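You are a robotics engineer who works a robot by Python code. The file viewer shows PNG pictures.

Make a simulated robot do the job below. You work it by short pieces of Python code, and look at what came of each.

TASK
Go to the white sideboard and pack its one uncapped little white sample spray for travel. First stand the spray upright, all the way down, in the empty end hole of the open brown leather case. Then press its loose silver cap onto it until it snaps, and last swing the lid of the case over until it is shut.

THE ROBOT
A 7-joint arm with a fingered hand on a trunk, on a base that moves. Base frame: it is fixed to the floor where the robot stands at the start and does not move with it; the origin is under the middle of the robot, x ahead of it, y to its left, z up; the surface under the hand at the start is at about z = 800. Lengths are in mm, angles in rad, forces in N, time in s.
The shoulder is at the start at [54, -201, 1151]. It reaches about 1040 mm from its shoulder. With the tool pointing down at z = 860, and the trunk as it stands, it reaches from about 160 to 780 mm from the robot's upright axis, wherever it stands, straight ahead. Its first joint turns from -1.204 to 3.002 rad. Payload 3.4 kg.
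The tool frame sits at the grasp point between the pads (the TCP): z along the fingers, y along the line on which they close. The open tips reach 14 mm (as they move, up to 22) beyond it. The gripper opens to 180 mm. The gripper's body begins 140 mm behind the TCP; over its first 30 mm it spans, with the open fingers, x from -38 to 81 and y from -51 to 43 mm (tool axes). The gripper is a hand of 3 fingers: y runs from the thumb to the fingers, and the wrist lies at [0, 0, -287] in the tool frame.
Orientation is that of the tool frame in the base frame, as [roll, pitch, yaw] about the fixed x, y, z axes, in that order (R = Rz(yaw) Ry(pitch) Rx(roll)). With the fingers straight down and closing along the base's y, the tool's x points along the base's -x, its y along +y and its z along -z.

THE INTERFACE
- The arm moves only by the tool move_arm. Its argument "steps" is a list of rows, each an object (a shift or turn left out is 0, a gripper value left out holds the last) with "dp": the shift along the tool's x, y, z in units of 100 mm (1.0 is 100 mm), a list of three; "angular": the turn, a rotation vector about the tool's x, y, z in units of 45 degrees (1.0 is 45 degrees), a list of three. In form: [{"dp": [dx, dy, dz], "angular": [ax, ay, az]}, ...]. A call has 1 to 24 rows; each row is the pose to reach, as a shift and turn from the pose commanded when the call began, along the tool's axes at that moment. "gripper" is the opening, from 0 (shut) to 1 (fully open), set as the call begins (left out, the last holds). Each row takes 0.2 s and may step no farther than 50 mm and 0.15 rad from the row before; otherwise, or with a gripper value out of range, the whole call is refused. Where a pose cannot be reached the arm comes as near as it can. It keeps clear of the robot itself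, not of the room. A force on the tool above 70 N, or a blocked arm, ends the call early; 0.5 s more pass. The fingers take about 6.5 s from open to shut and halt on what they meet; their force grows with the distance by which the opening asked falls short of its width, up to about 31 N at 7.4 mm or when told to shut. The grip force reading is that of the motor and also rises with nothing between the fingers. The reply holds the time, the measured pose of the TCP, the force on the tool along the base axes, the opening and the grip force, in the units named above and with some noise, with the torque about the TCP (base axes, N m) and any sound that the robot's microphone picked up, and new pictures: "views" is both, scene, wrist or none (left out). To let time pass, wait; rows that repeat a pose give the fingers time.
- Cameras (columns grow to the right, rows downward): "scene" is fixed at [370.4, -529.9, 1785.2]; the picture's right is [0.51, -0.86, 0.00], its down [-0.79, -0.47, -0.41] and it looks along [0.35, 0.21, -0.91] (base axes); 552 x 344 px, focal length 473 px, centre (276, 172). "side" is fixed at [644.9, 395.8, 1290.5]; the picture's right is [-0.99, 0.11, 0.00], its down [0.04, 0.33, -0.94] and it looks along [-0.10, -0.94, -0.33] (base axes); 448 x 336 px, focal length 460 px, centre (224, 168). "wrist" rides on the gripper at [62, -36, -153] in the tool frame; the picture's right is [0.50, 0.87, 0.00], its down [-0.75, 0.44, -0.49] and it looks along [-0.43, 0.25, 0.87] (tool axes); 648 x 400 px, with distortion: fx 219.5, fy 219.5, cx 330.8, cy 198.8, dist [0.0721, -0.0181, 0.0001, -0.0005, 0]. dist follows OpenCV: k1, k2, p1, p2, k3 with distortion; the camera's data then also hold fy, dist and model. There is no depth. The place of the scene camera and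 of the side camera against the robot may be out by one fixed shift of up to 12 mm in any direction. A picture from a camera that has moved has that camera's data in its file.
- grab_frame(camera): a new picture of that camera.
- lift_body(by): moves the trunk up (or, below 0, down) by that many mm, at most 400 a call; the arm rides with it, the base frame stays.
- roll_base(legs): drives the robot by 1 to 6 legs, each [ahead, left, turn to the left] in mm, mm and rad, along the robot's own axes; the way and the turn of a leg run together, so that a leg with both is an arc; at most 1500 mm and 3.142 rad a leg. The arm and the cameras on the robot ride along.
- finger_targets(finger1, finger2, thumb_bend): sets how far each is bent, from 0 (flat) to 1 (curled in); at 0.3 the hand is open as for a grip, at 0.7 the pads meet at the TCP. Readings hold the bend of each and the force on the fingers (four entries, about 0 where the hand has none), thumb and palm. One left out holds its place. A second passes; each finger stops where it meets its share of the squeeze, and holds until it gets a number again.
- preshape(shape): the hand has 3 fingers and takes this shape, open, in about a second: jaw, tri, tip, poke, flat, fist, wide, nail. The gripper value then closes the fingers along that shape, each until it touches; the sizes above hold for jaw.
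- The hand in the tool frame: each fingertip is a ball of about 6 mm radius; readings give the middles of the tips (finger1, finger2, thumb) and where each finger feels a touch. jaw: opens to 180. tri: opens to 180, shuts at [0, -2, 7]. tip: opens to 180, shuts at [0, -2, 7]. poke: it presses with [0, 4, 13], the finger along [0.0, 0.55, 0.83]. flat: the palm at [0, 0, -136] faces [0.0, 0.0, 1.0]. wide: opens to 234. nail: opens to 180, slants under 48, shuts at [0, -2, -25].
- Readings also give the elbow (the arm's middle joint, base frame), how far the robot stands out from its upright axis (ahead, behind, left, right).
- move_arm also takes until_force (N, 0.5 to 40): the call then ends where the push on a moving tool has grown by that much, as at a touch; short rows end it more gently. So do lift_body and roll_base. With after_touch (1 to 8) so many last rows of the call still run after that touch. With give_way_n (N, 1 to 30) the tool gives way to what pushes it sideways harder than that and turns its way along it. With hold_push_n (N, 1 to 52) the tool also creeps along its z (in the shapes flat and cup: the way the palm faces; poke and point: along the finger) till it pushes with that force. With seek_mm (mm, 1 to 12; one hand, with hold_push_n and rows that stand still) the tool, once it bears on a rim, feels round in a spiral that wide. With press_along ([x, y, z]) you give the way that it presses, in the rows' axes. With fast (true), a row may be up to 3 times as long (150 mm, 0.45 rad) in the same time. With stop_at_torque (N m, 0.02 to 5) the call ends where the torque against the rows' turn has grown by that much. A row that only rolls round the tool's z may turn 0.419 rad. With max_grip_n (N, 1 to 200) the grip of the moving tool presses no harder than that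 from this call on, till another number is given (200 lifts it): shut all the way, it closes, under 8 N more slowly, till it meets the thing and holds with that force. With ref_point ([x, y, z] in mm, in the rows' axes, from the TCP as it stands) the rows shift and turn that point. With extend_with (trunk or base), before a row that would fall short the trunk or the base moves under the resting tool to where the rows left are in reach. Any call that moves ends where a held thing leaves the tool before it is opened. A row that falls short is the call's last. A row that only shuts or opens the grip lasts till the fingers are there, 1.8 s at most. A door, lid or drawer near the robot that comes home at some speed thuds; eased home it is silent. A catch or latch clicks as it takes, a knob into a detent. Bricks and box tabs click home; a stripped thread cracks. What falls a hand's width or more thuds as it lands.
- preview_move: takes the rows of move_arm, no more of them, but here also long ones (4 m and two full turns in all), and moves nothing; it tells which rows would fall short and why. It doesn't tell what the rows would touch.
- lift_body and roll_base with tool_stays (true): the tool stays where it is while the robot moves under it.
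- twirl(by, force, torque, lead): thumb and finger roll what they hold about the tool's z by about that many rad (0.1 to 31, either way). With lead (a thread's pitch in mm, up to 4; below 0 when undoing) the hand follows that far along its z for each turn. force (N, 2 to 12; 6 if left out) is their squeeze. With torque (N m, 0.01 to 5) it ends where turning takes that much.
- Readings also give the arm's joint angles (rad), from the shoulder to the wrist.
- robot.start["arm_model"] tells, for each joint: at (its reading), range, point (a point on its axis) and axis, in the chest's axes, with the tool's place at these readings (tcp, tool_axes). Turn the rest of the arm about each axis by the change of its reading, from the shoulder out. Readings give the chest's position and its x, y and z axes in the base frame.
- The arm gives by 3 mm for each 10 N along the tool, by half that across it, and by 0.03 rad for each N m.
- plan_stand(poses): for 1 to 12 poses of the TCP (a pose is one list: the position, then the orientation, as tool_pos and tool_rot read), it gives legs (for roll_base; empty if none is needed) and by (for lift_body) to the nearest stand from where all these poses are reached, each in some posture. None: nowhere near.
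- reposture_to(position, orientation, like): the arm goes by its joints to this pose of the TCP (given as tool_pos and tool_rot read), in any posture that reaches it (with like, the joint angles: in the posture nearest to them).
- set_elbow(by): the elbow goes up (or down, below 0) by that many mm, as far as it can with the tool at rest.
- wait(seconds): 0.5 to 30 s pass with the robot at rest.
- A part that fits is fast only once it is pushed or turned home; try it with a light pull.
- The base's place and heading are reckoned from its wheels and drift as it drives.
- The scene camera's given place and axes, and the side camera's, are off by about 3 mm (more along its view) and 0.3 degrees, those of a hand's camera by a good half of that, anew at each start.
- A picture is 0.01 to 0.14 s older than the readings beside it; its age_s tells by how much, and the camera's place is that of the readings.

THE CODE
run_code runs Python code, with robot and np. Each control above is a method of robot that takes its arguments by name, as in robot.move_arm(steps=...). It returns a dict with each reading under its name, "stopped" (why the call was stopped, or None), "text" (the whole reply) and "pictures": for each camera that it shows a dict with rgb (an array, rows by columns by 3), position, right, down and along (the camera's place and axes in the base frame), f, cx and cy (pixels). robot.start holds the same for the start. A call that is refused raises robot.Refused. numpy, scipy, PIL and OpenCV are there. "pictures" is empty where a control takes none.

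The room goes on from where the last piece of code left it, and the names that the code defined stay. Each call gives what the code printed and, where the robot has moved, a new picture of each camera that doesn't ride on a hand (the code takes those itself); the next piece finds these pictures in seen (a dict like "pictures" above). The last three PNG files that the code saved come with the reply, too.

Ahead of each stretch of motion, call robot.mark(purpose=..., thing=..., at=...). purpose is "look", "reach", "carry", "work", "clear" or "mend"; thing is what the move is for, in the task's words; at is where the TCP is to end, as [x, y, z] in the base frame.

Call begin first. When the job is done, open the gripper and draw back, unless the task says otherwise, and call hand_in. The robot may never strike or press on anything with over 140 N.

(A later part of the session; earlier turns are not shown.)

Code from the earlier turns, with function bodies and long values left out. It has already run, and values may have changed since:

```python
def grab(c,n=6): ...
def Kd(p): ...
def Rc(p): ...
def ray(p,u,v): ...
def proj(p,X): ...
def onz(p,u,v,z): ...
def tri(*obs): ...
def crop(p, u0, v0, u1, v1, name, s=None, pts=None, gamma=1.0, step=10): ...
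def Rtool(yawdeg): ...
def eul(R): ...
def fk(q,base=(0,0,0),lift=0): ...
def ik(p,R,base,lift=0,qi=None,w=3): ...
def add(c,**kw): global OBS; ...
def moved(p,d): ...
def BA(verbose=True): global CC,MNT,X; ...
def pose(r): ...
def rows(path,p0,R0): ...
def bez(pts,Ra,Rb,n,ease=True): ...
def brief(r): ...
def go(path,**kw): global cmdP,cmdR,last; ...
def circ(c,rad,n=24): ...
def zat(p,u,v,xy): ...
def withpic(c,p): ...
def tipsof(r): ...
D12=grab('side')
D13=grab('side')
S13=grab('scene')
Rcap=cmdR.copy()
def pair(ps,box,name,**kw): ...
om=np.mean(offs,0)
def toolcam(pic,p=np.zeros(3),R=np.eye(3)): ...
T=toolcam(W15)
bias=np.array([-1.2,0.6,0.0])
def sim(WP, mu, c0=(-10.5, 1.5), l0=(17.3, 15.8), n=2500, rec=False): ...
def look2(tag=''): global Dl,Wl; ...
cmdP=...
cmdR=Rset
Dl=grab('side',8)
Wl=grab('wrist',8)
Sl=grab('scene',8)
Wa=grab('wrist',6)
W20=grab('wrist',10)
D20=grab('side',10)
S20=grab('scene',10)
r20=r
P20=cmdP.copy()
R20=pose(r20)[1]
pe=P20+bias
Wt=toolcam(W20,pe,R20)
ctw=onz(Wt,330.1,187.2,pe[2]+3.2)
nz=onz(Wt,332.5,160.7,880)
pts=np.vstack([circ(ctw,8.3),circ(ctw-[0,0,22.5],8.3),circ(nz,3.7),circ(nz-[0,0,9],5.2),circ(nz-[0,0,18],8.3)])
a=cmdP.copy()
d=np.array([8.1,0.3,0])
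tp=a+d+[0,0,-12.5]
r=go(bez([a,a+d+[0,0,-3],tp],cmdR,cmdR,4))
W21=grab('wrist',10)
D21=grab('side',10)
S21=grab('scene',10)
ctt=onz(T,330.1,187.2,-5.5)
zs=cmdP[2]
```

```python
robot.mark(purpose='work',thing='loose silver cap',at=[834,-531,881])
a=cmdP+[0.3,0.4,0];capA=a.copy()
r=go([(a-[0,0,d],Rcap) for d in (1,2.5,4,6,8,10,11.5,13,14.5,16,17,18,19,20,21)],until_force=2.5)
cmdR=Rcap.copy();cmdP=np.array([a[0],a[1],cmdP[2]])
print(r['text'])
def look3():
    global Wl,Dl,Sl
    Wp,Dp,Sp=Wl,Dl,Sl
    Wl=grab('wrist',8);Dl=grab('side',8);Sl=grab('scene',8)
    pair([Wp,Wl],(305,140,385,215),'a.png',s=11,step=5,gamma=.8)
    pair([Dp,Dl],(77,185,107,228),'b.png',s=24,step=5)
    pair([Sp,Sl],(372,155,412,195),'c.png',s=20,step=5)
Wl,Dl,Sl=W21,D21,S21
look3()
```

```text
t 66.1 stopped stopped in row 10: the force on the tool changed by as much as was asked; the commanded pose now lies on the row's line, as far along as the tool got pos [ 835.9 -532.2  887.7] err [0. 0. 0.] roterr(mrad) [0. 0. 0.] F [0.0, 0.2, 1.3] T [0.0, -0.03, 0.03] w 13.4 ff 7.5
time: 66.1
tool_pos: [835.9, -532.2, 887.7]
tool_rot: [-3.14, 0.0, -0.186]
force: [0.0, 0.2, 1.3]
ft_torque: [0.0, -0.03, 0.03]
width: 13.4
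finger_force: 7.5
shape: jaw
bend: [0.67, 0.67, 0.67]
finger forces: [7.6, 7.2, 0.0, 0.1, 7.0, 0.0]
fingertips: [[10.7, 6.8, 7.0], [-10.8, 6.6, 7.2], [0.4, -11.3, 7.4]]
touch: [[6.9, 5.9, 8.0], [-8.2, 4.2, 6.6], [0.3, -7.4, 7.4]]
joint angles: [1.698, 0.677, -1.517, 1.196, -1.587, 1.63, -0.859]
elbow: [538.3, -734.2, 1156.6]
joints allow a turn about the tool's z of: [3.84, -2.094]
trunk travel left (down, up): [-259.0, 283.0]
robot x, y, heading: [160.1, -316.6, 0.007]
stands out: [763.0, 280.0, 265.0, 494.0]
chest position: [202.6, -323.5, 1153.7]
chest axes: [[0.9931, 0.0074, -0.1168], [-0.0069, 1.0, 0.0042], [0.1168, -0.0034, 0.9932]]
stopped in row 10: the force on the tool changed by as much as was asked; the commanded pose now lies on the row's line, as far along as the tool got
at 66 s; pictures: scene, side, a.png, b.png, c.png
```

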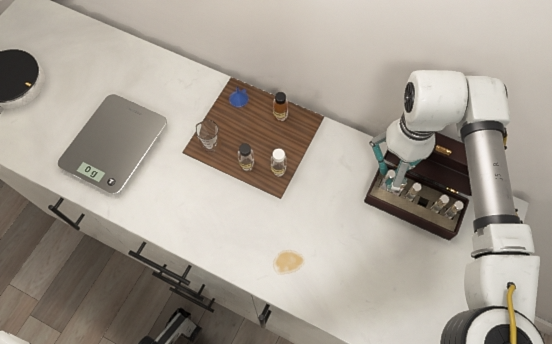

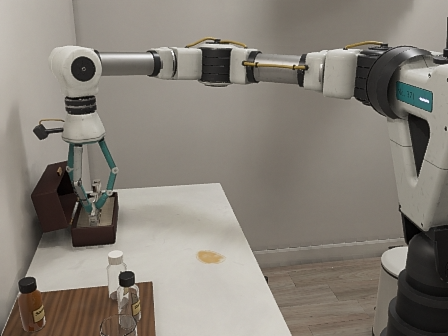

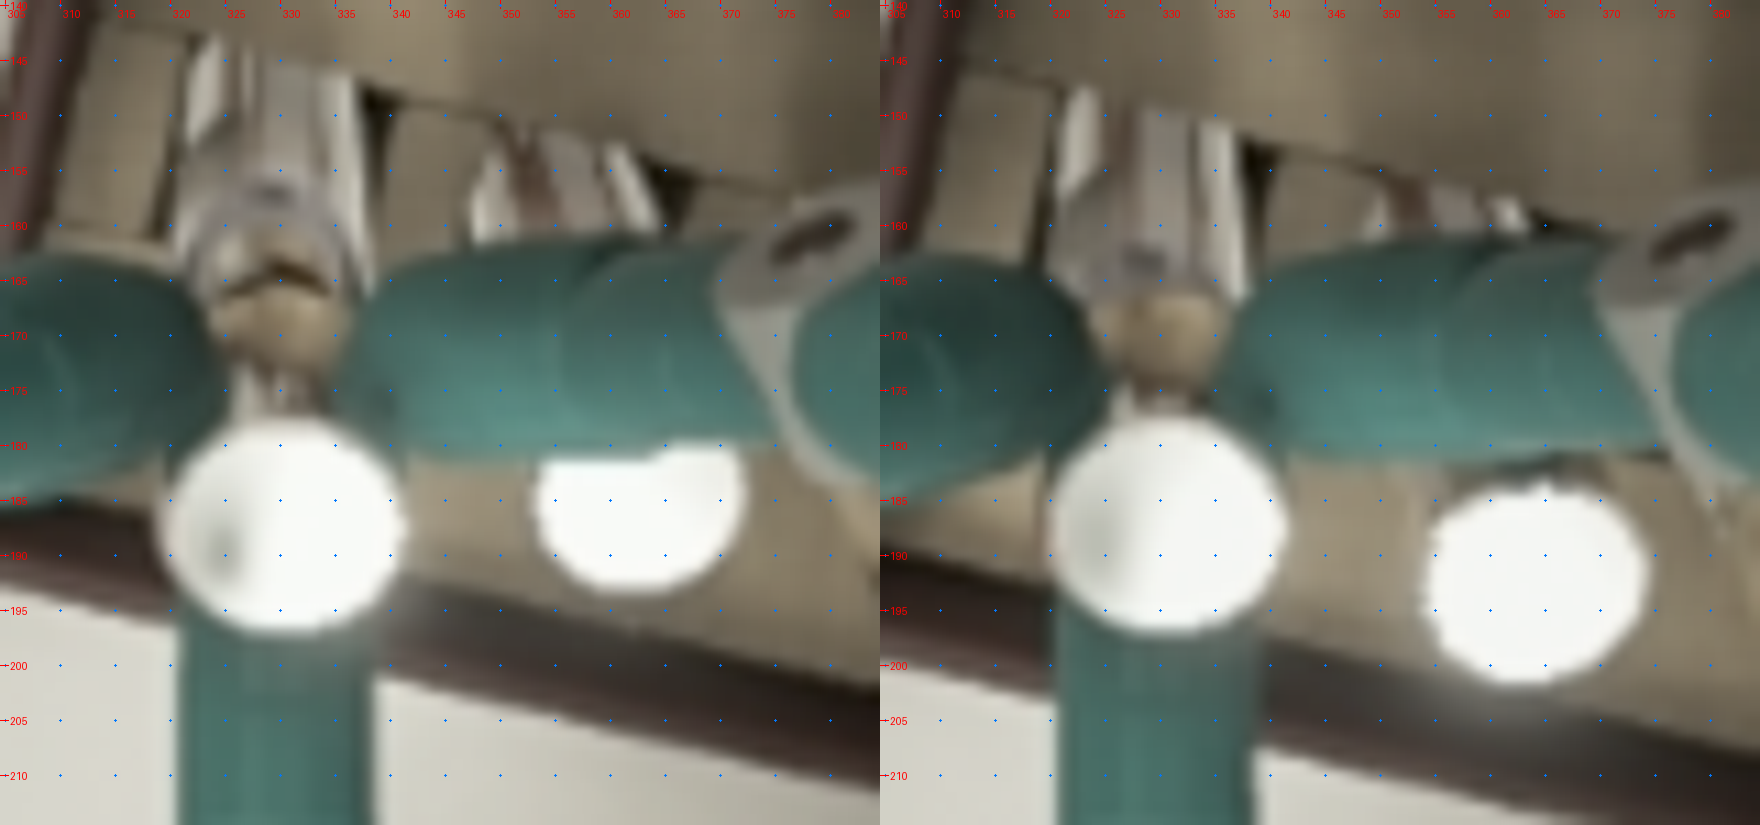

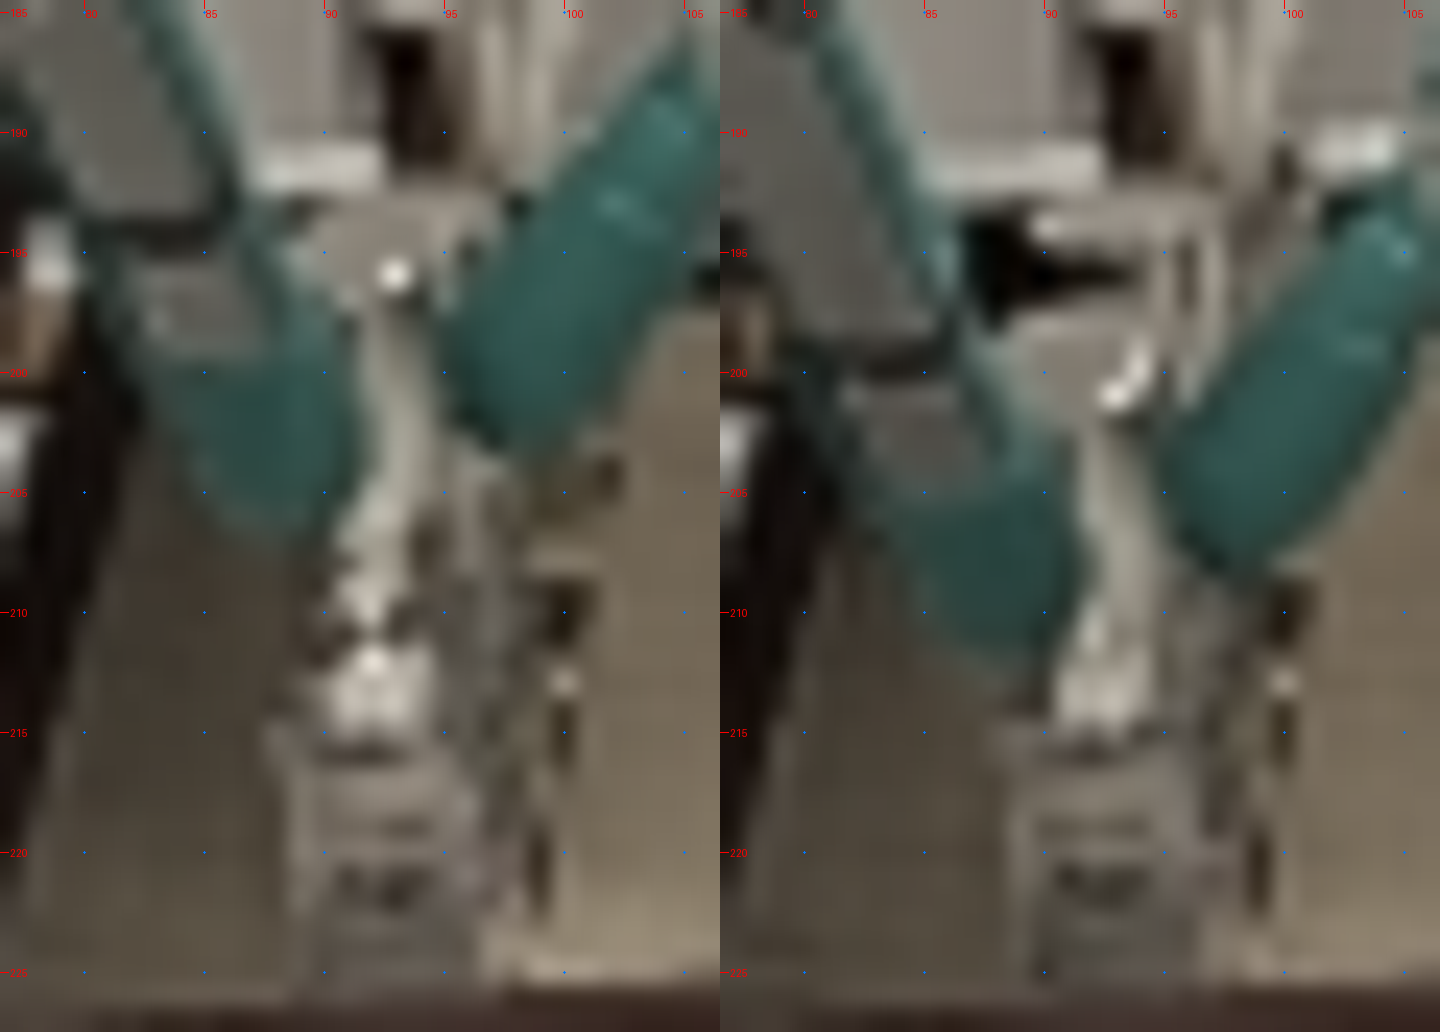

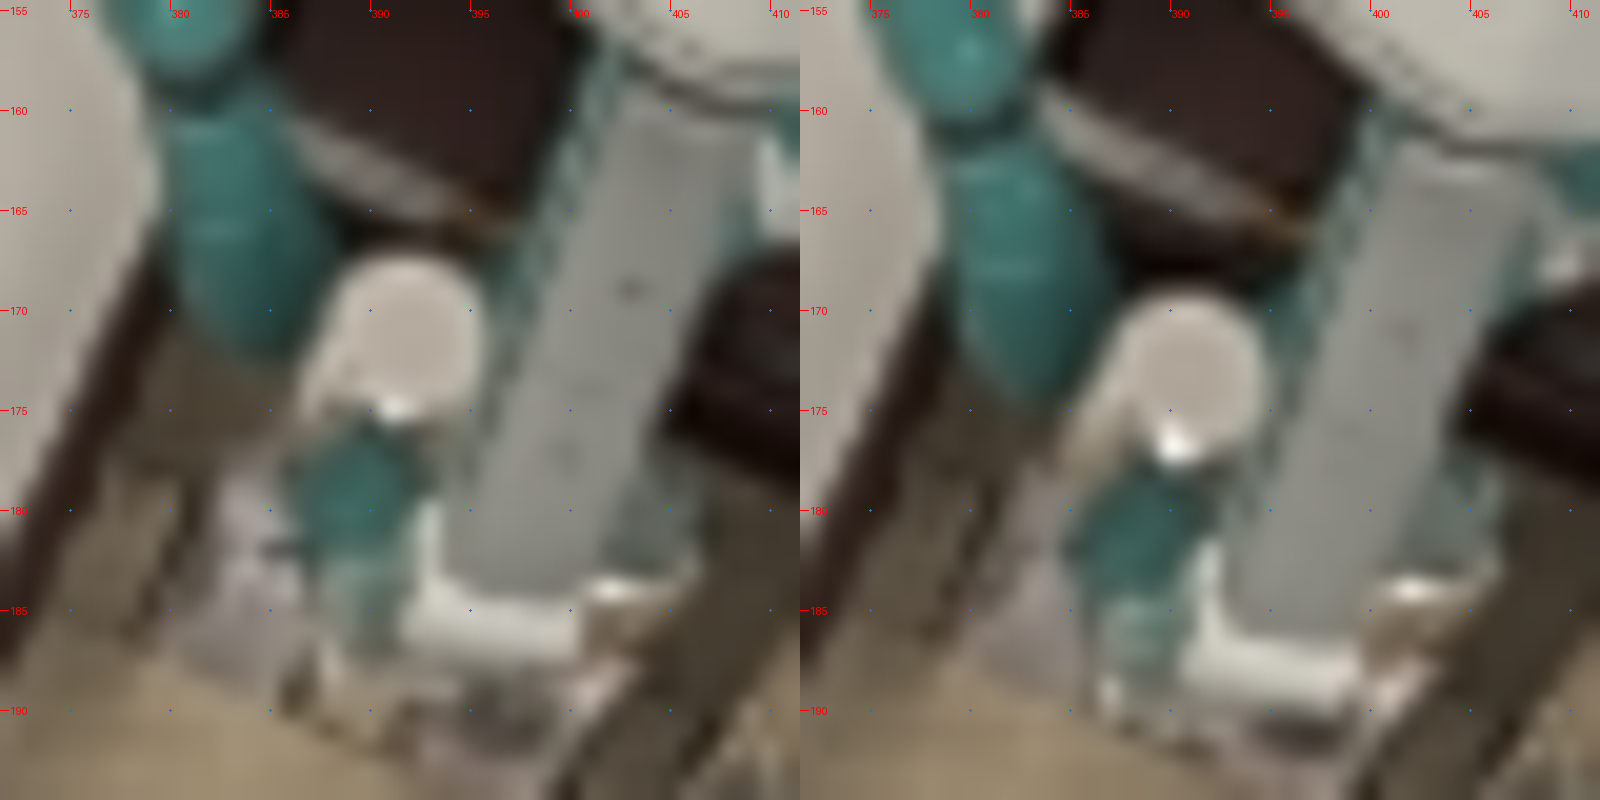

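```python
print(proj(T,circ([ctt[0],ctt[1],887.4-861],8.3)).min(0))
a=cmdP+[-0.4,1.0,0]
r=go([(cmdP+[-0.1,0.3,0.8],Rcap),(a+[0,0,0.8],Rcap)]+[(a-[0,0,d],Rcap) for d in (0.5,1.5,2.5,3.5,4.5,5.5,6.5,7.5,8.5,9.5)],until_force=5)
cmdR=Rcap.copy();cmdP=np.array([a[0],a[1],cmdP[2]])
print(r['text'])
look3()
```

```text
[320.59 162.01]
t 68.8 stopped None pos [ 833.9 -530.5  882.7] err [-1.1  0.8  4.5] roterr(mrad) [ 2.37 -1.46 -2.74] F [1.1, 0.2, 4.4] T [0.0, -0.03, -0.02] w 13.0 ff 7.4
time: 68.8
tool_pos: [833.9, -530.5, 882.7]
tool_rot: [-3.139, -0.001, -0.186]
force: [1.1, 0.2, 4.4]
ft_torque: [0.0, -0.03, -0.02]
width: 13.0
finger_force: 7.4
shape: jaw
bend: [0.67, 0.67, 0.67]
finger forces: [7.3, 7.2, 0.1, 0.0, 7.3, 0.0]
fingertips: [[11.2, 6.2, 7.2], [-11.9, 6.0, 6.9], [0.4, -12.3, 7.8]]
touch: [[7.7, 3.8, 7.3], [-7.9, 4.0, 6.8], [0.4, -7.7, 7.1]]
joint angles: [1.689, 0.681, -1.518, 1.204, -1.592, 1.62, -0.853]
elbow: [541.8, -733.4, 1155.1]
joints allow a turn about the tool's z of: [3.84, -2.094]
trunk travel left (down, up): [-259.0, 283.0]
robot x, y, heading: [160.2, -316.6, 0.007]
stands out: [761.0, 280.0, 265.0, 495.0]
chest position: [202.3, -323.3, 1153.8]
chest axes: [[0.9932, 0.0073, -0.1163], [-0.0069, 1.0, 0.0041], [0.1163, -0.0032, 0.9932]]
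at 69 s; pictures: scene, side, a.png, b.png, c.png
```

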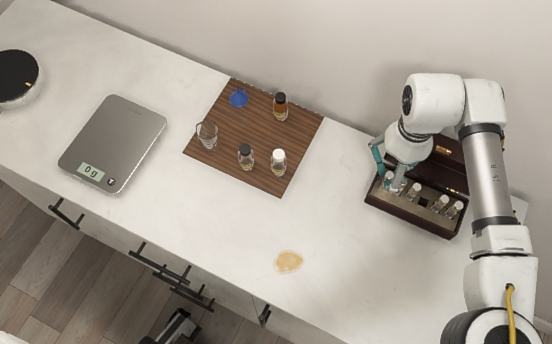

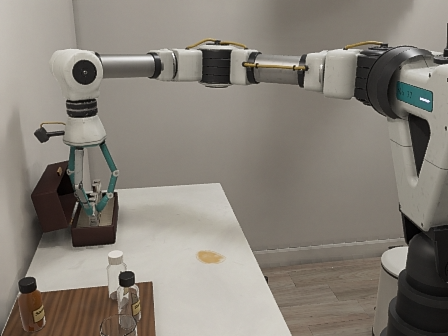

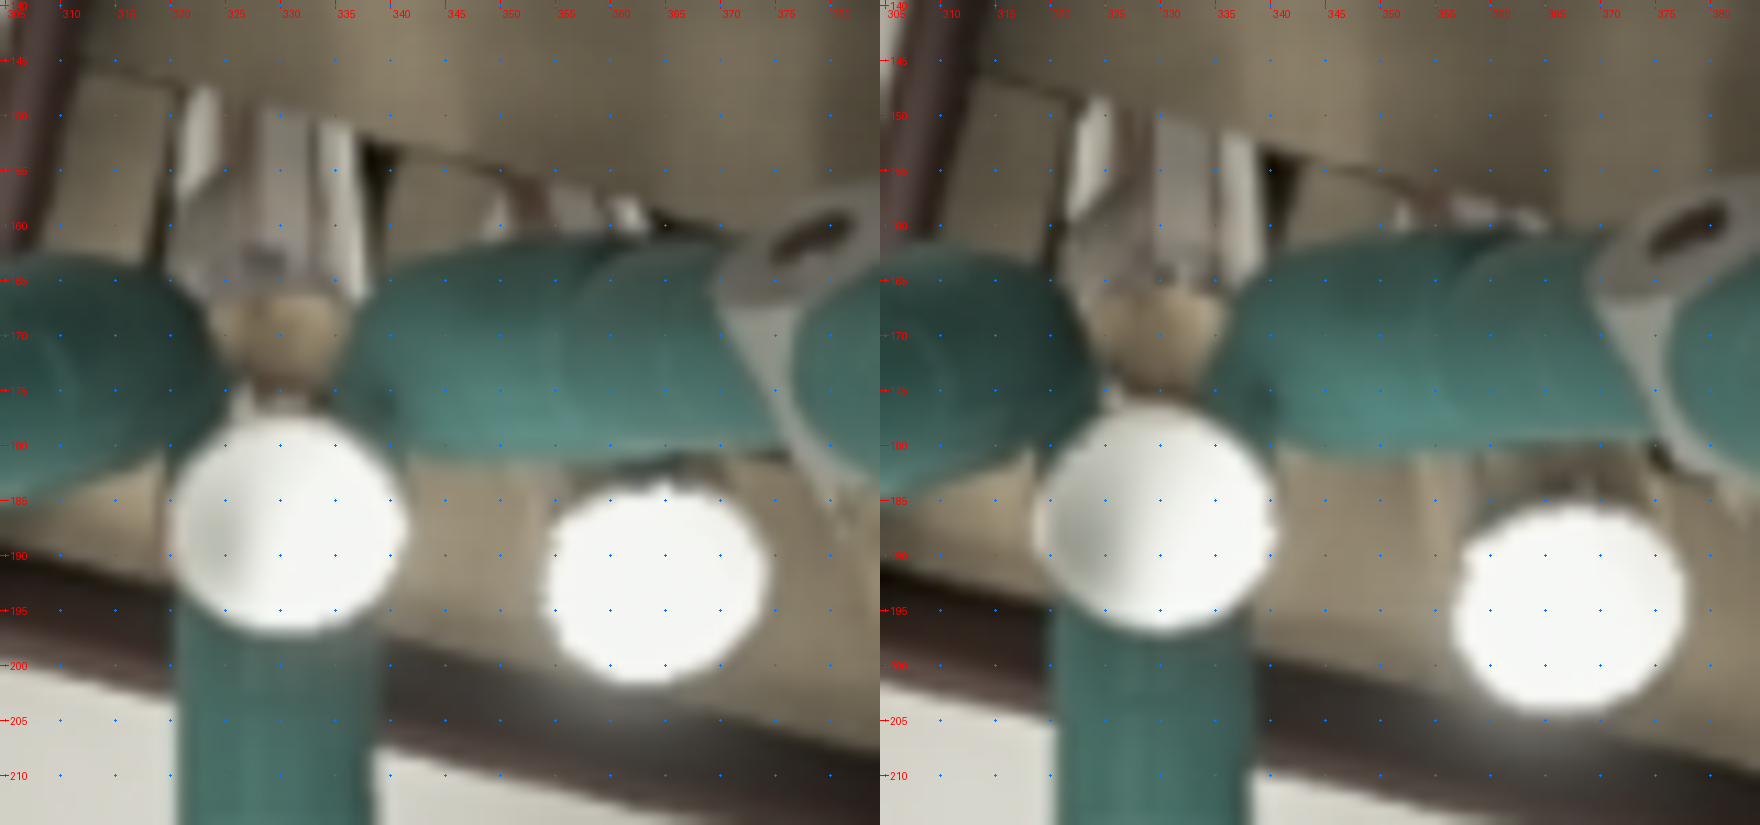

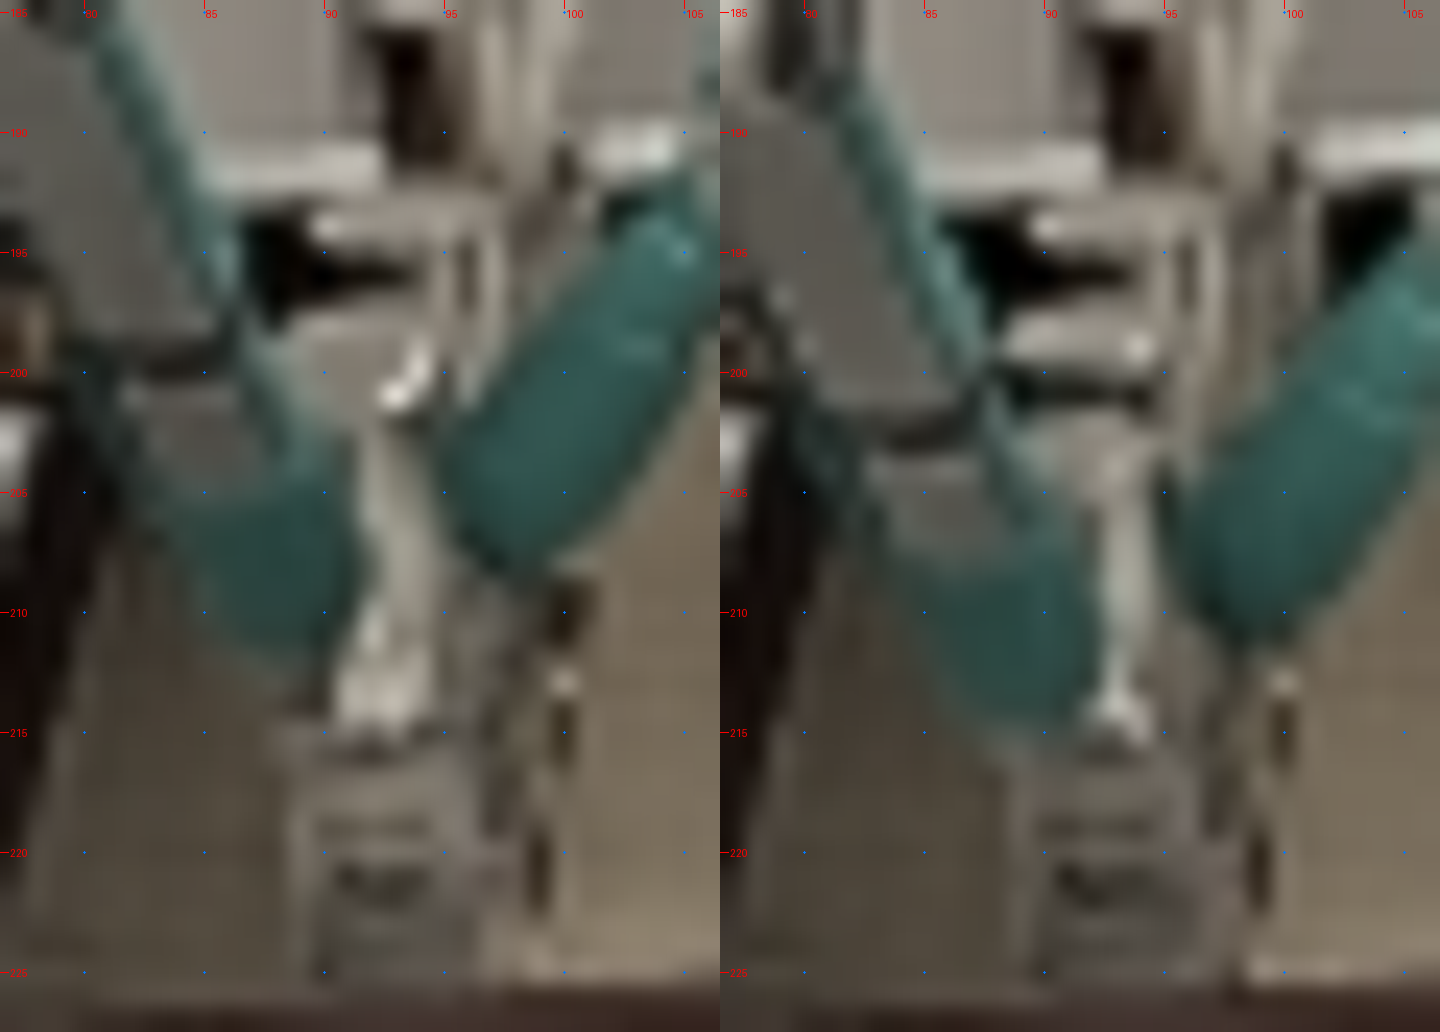

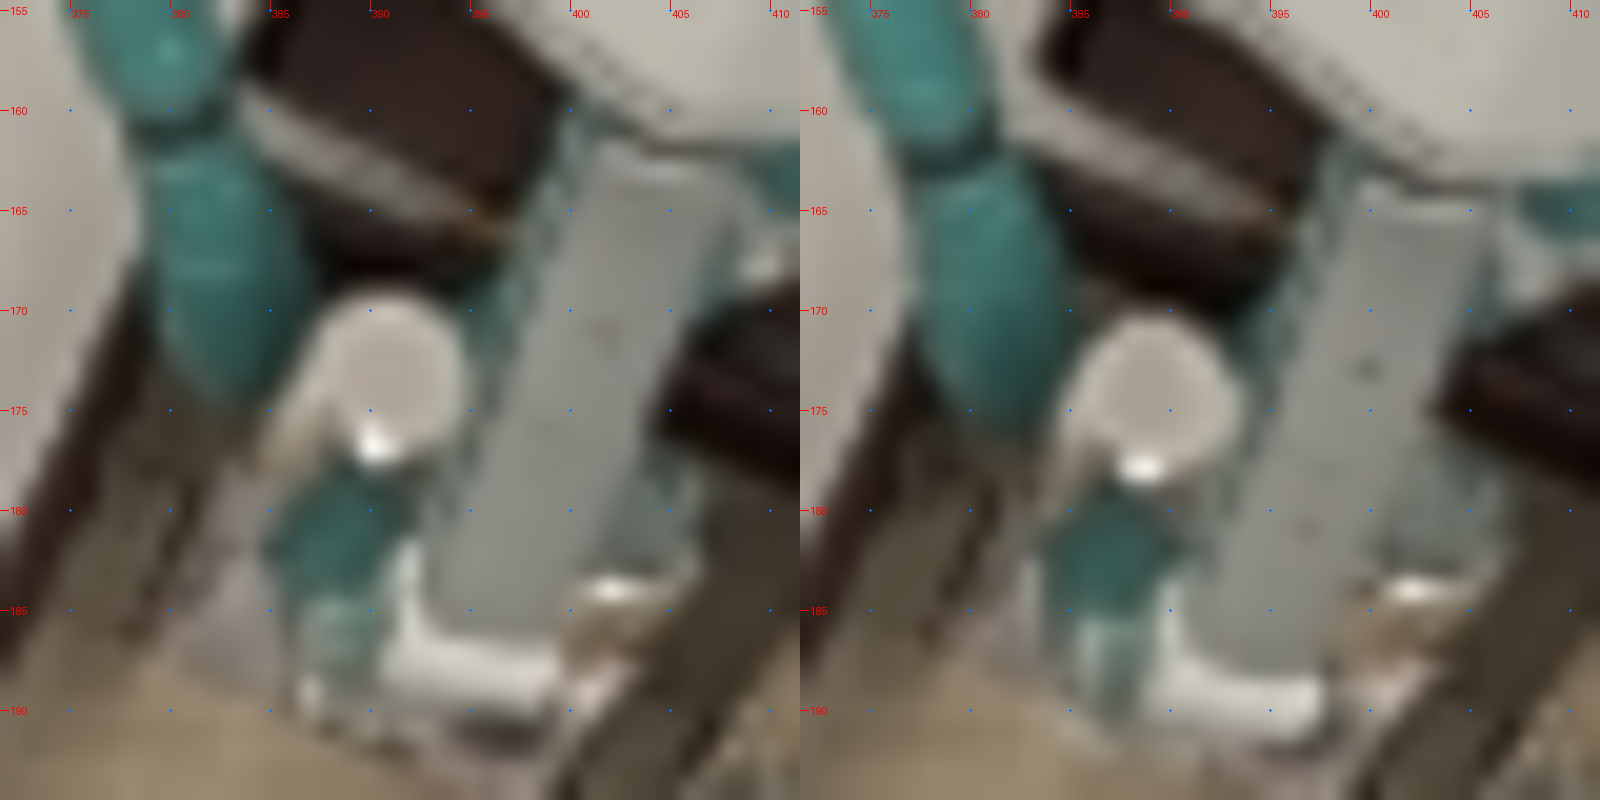

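```python
cmdP=np.array([a[0],a[1],887.7-9.5]);a=cmdP.copy()
r=go([(a+[0.3,-0.2,-d],Rcap) for d in (1,2,3,4,5,6,7)],until_force=14)
cmdR=Rcap.copy()
print(r['text'])
look3()
```

```text
t 70.5 stopped None pos [ 835.3 -529.6  879.1] err [0.  1.9 7.9] roterr(mrad) [ 4.15 -2.81 -1.74] F [-1.1, -0.7, 13.1] T [0.0, -0.01, 0.03] w 13.6 ff 7.7
time: 70.5
tool_pos: [835.3, -529.6, 879.1]
tool_rot: [-3.137, -0.002, -0.185]
force: [-1.1, -0.7, 13.1]
ft_torque: [0.0, -0.01, 0.03]
width: 13.6
finger_force: 7.7
shape: jaw
bend: [0.67, 0.67, 0.67]
finger forces: [8.5, 8.8, 0.1, 0.0, 8.2, 0.0]
fingertips: [[11.2, 6.2, 7.2], [-11.1, 5.7, 6.6], [0.4, -12.3, 7.8]]
touch: [[7.1, 4.2, 6.5], [-7.6, 4.5, 7.3], [0.0, -8.2, 6.7]]
joint angles: [1.682, 0.677, -1.518, 1.196, -1.593, 1.613, -0.859]
elbow: [541.0, -732.8, 1151.8]
joints allow a turn about the tool's z of: [3.84, -2.094]
trunk travel left (down, up): [-259.0, 283.0]
robot x, y, heading: [160.1, -316.6, 0.007]
stands out: [762.0, 280.0, 265.0, 493.0]
chest position: [201.2, -323.2, 1153.4]
chest axes: [[0.9933, 0.0073, -0.115], [-0.0069, 1.0, 0.0036], [0.115, -0.0028, 0.9934]]
heard: snap
at 70 s; pictures: scene, side, a.png, b.png, c.png
```

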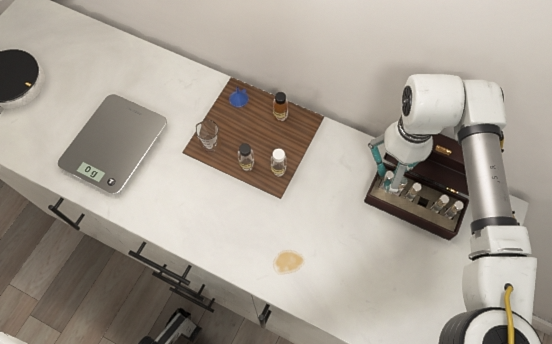

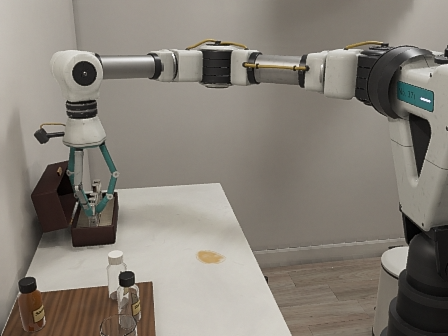

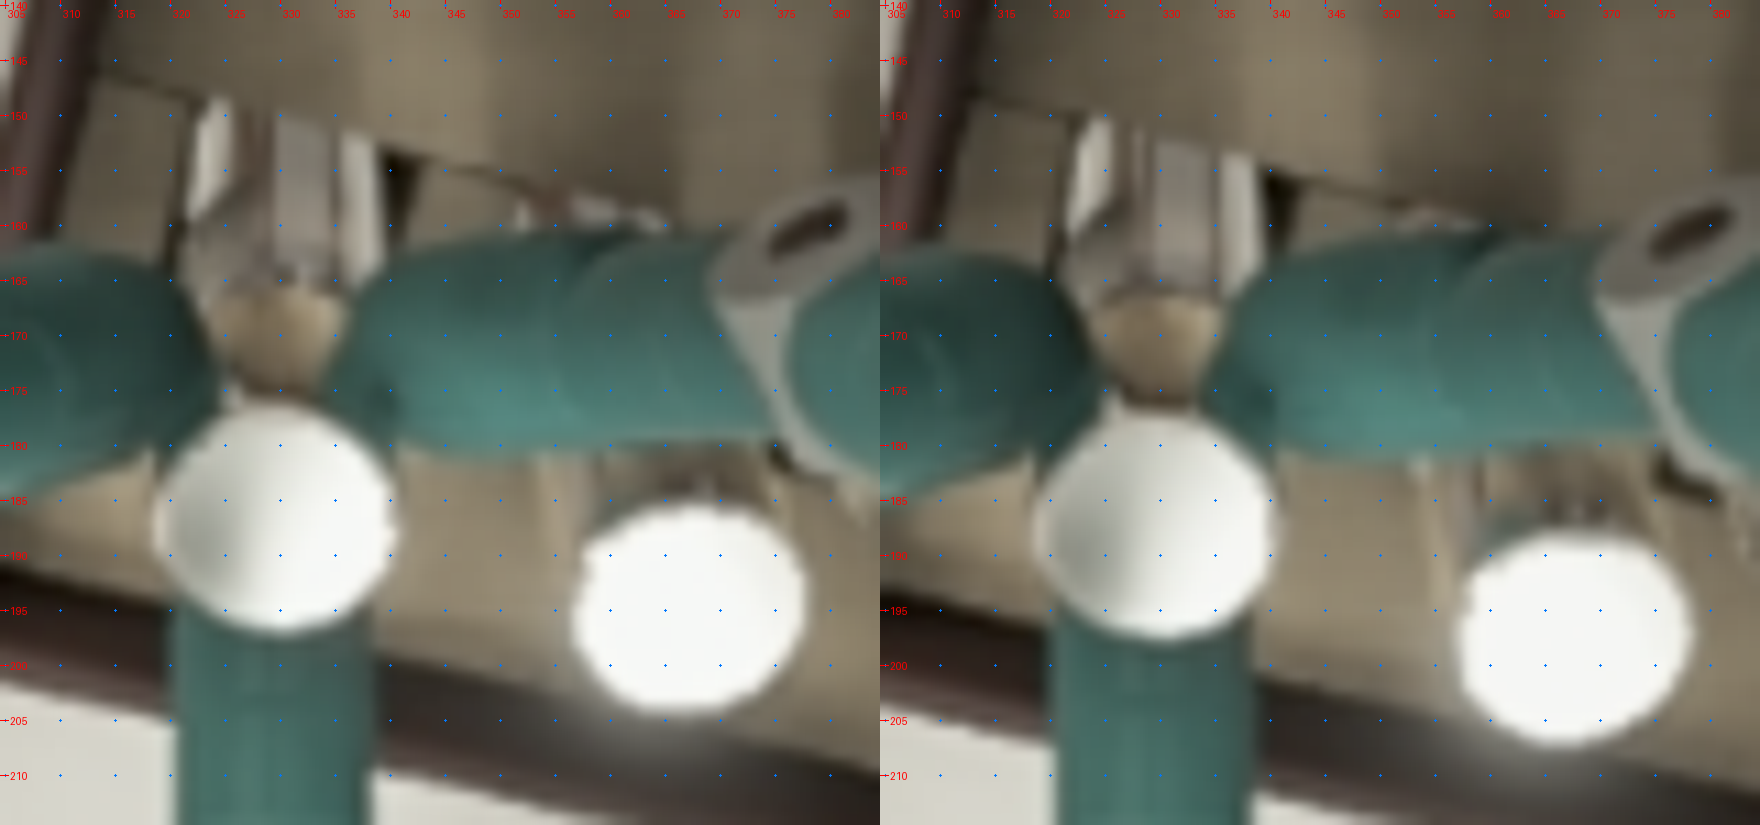

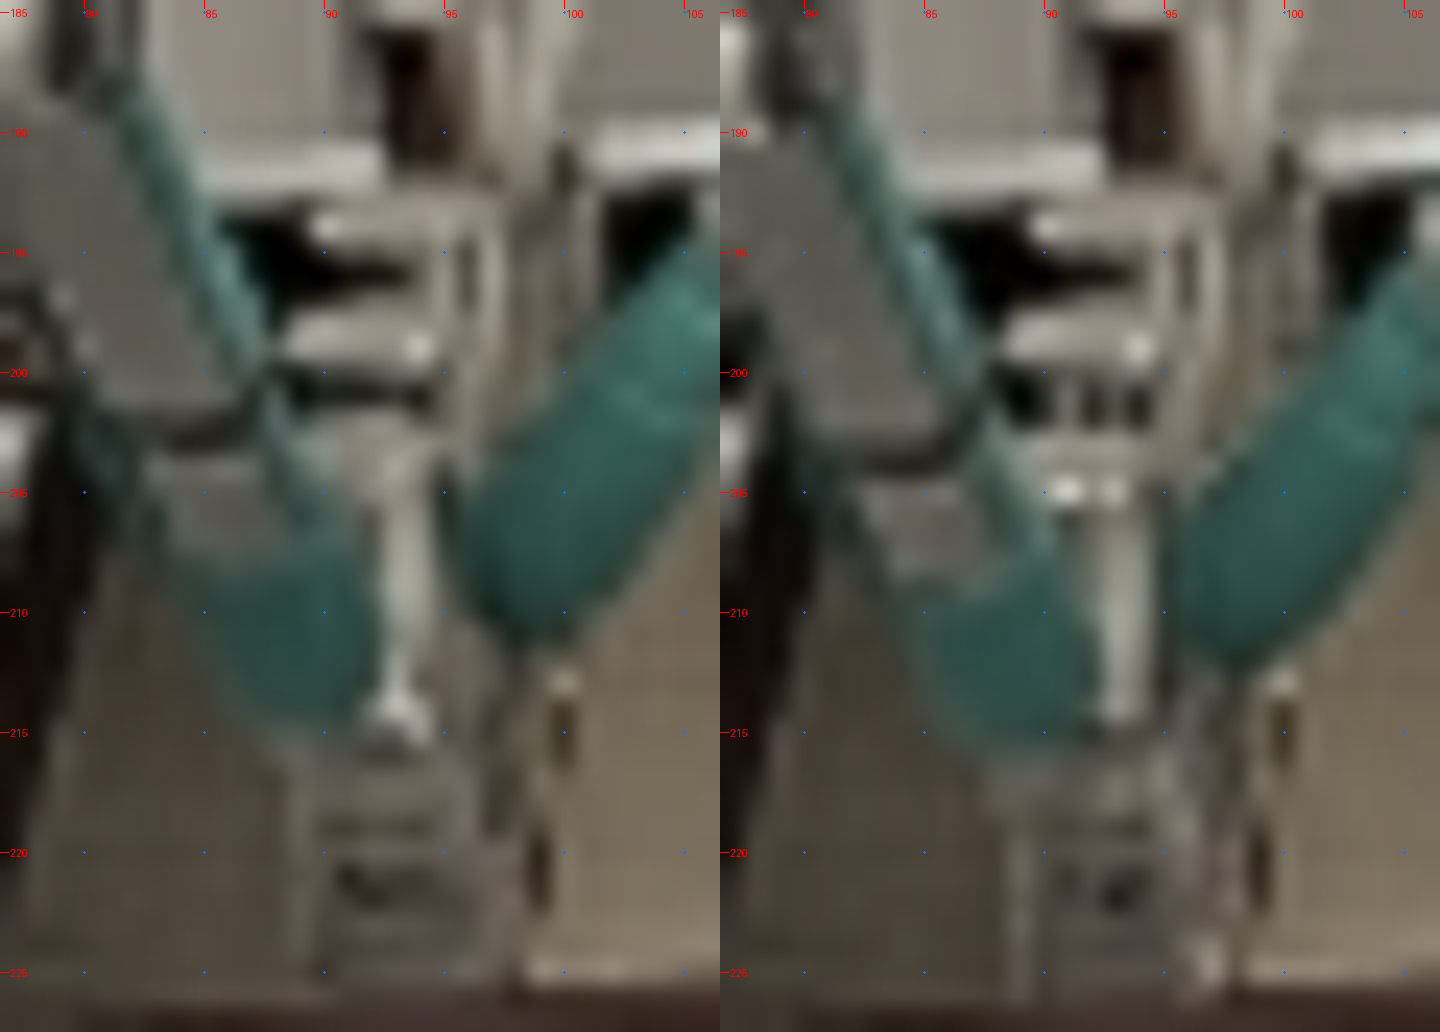

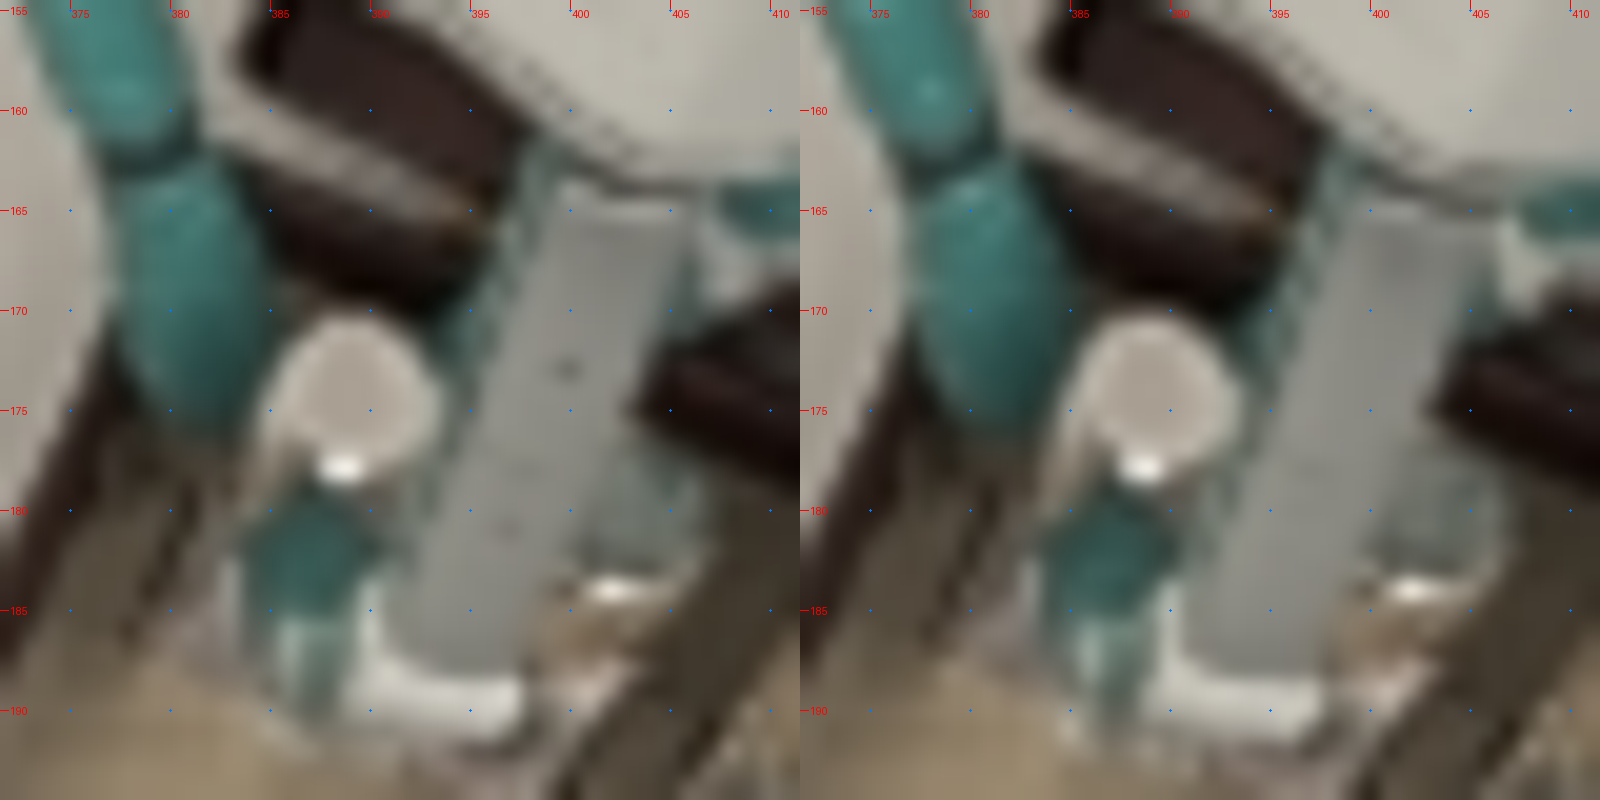

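```python
a=cmdP.copy()
robot.mark(purpose='work',thing='loose silver cap',at=[834,-531,886])
r=go([(np.array([a[0],a[1]-0.3,z]),Rcap) for z in (876,881,886)])
print(r['finger forces'],r['text'][-60:])
look3()
```

```text
t 71.4 stopped None pos [ 833.8 -532.1  886.2] err [-1.5 -0.3  0.2] roterr(mrad) [ 3.53 -0.66 -1.74] F [0.8, 0.5, -0.5] T [0.03, -0.03, 0.01] w 13.3 ff 7.0
[7.2, 7.3, 0.0, 0.0, 7.1, 0.0] -0.1168], [-0.0069, 1.0, 0.0042], [0.1169, -0.0034, 0.9931]]
at 71 s; pictures: scene, side, a.png, b.png, c.png
```

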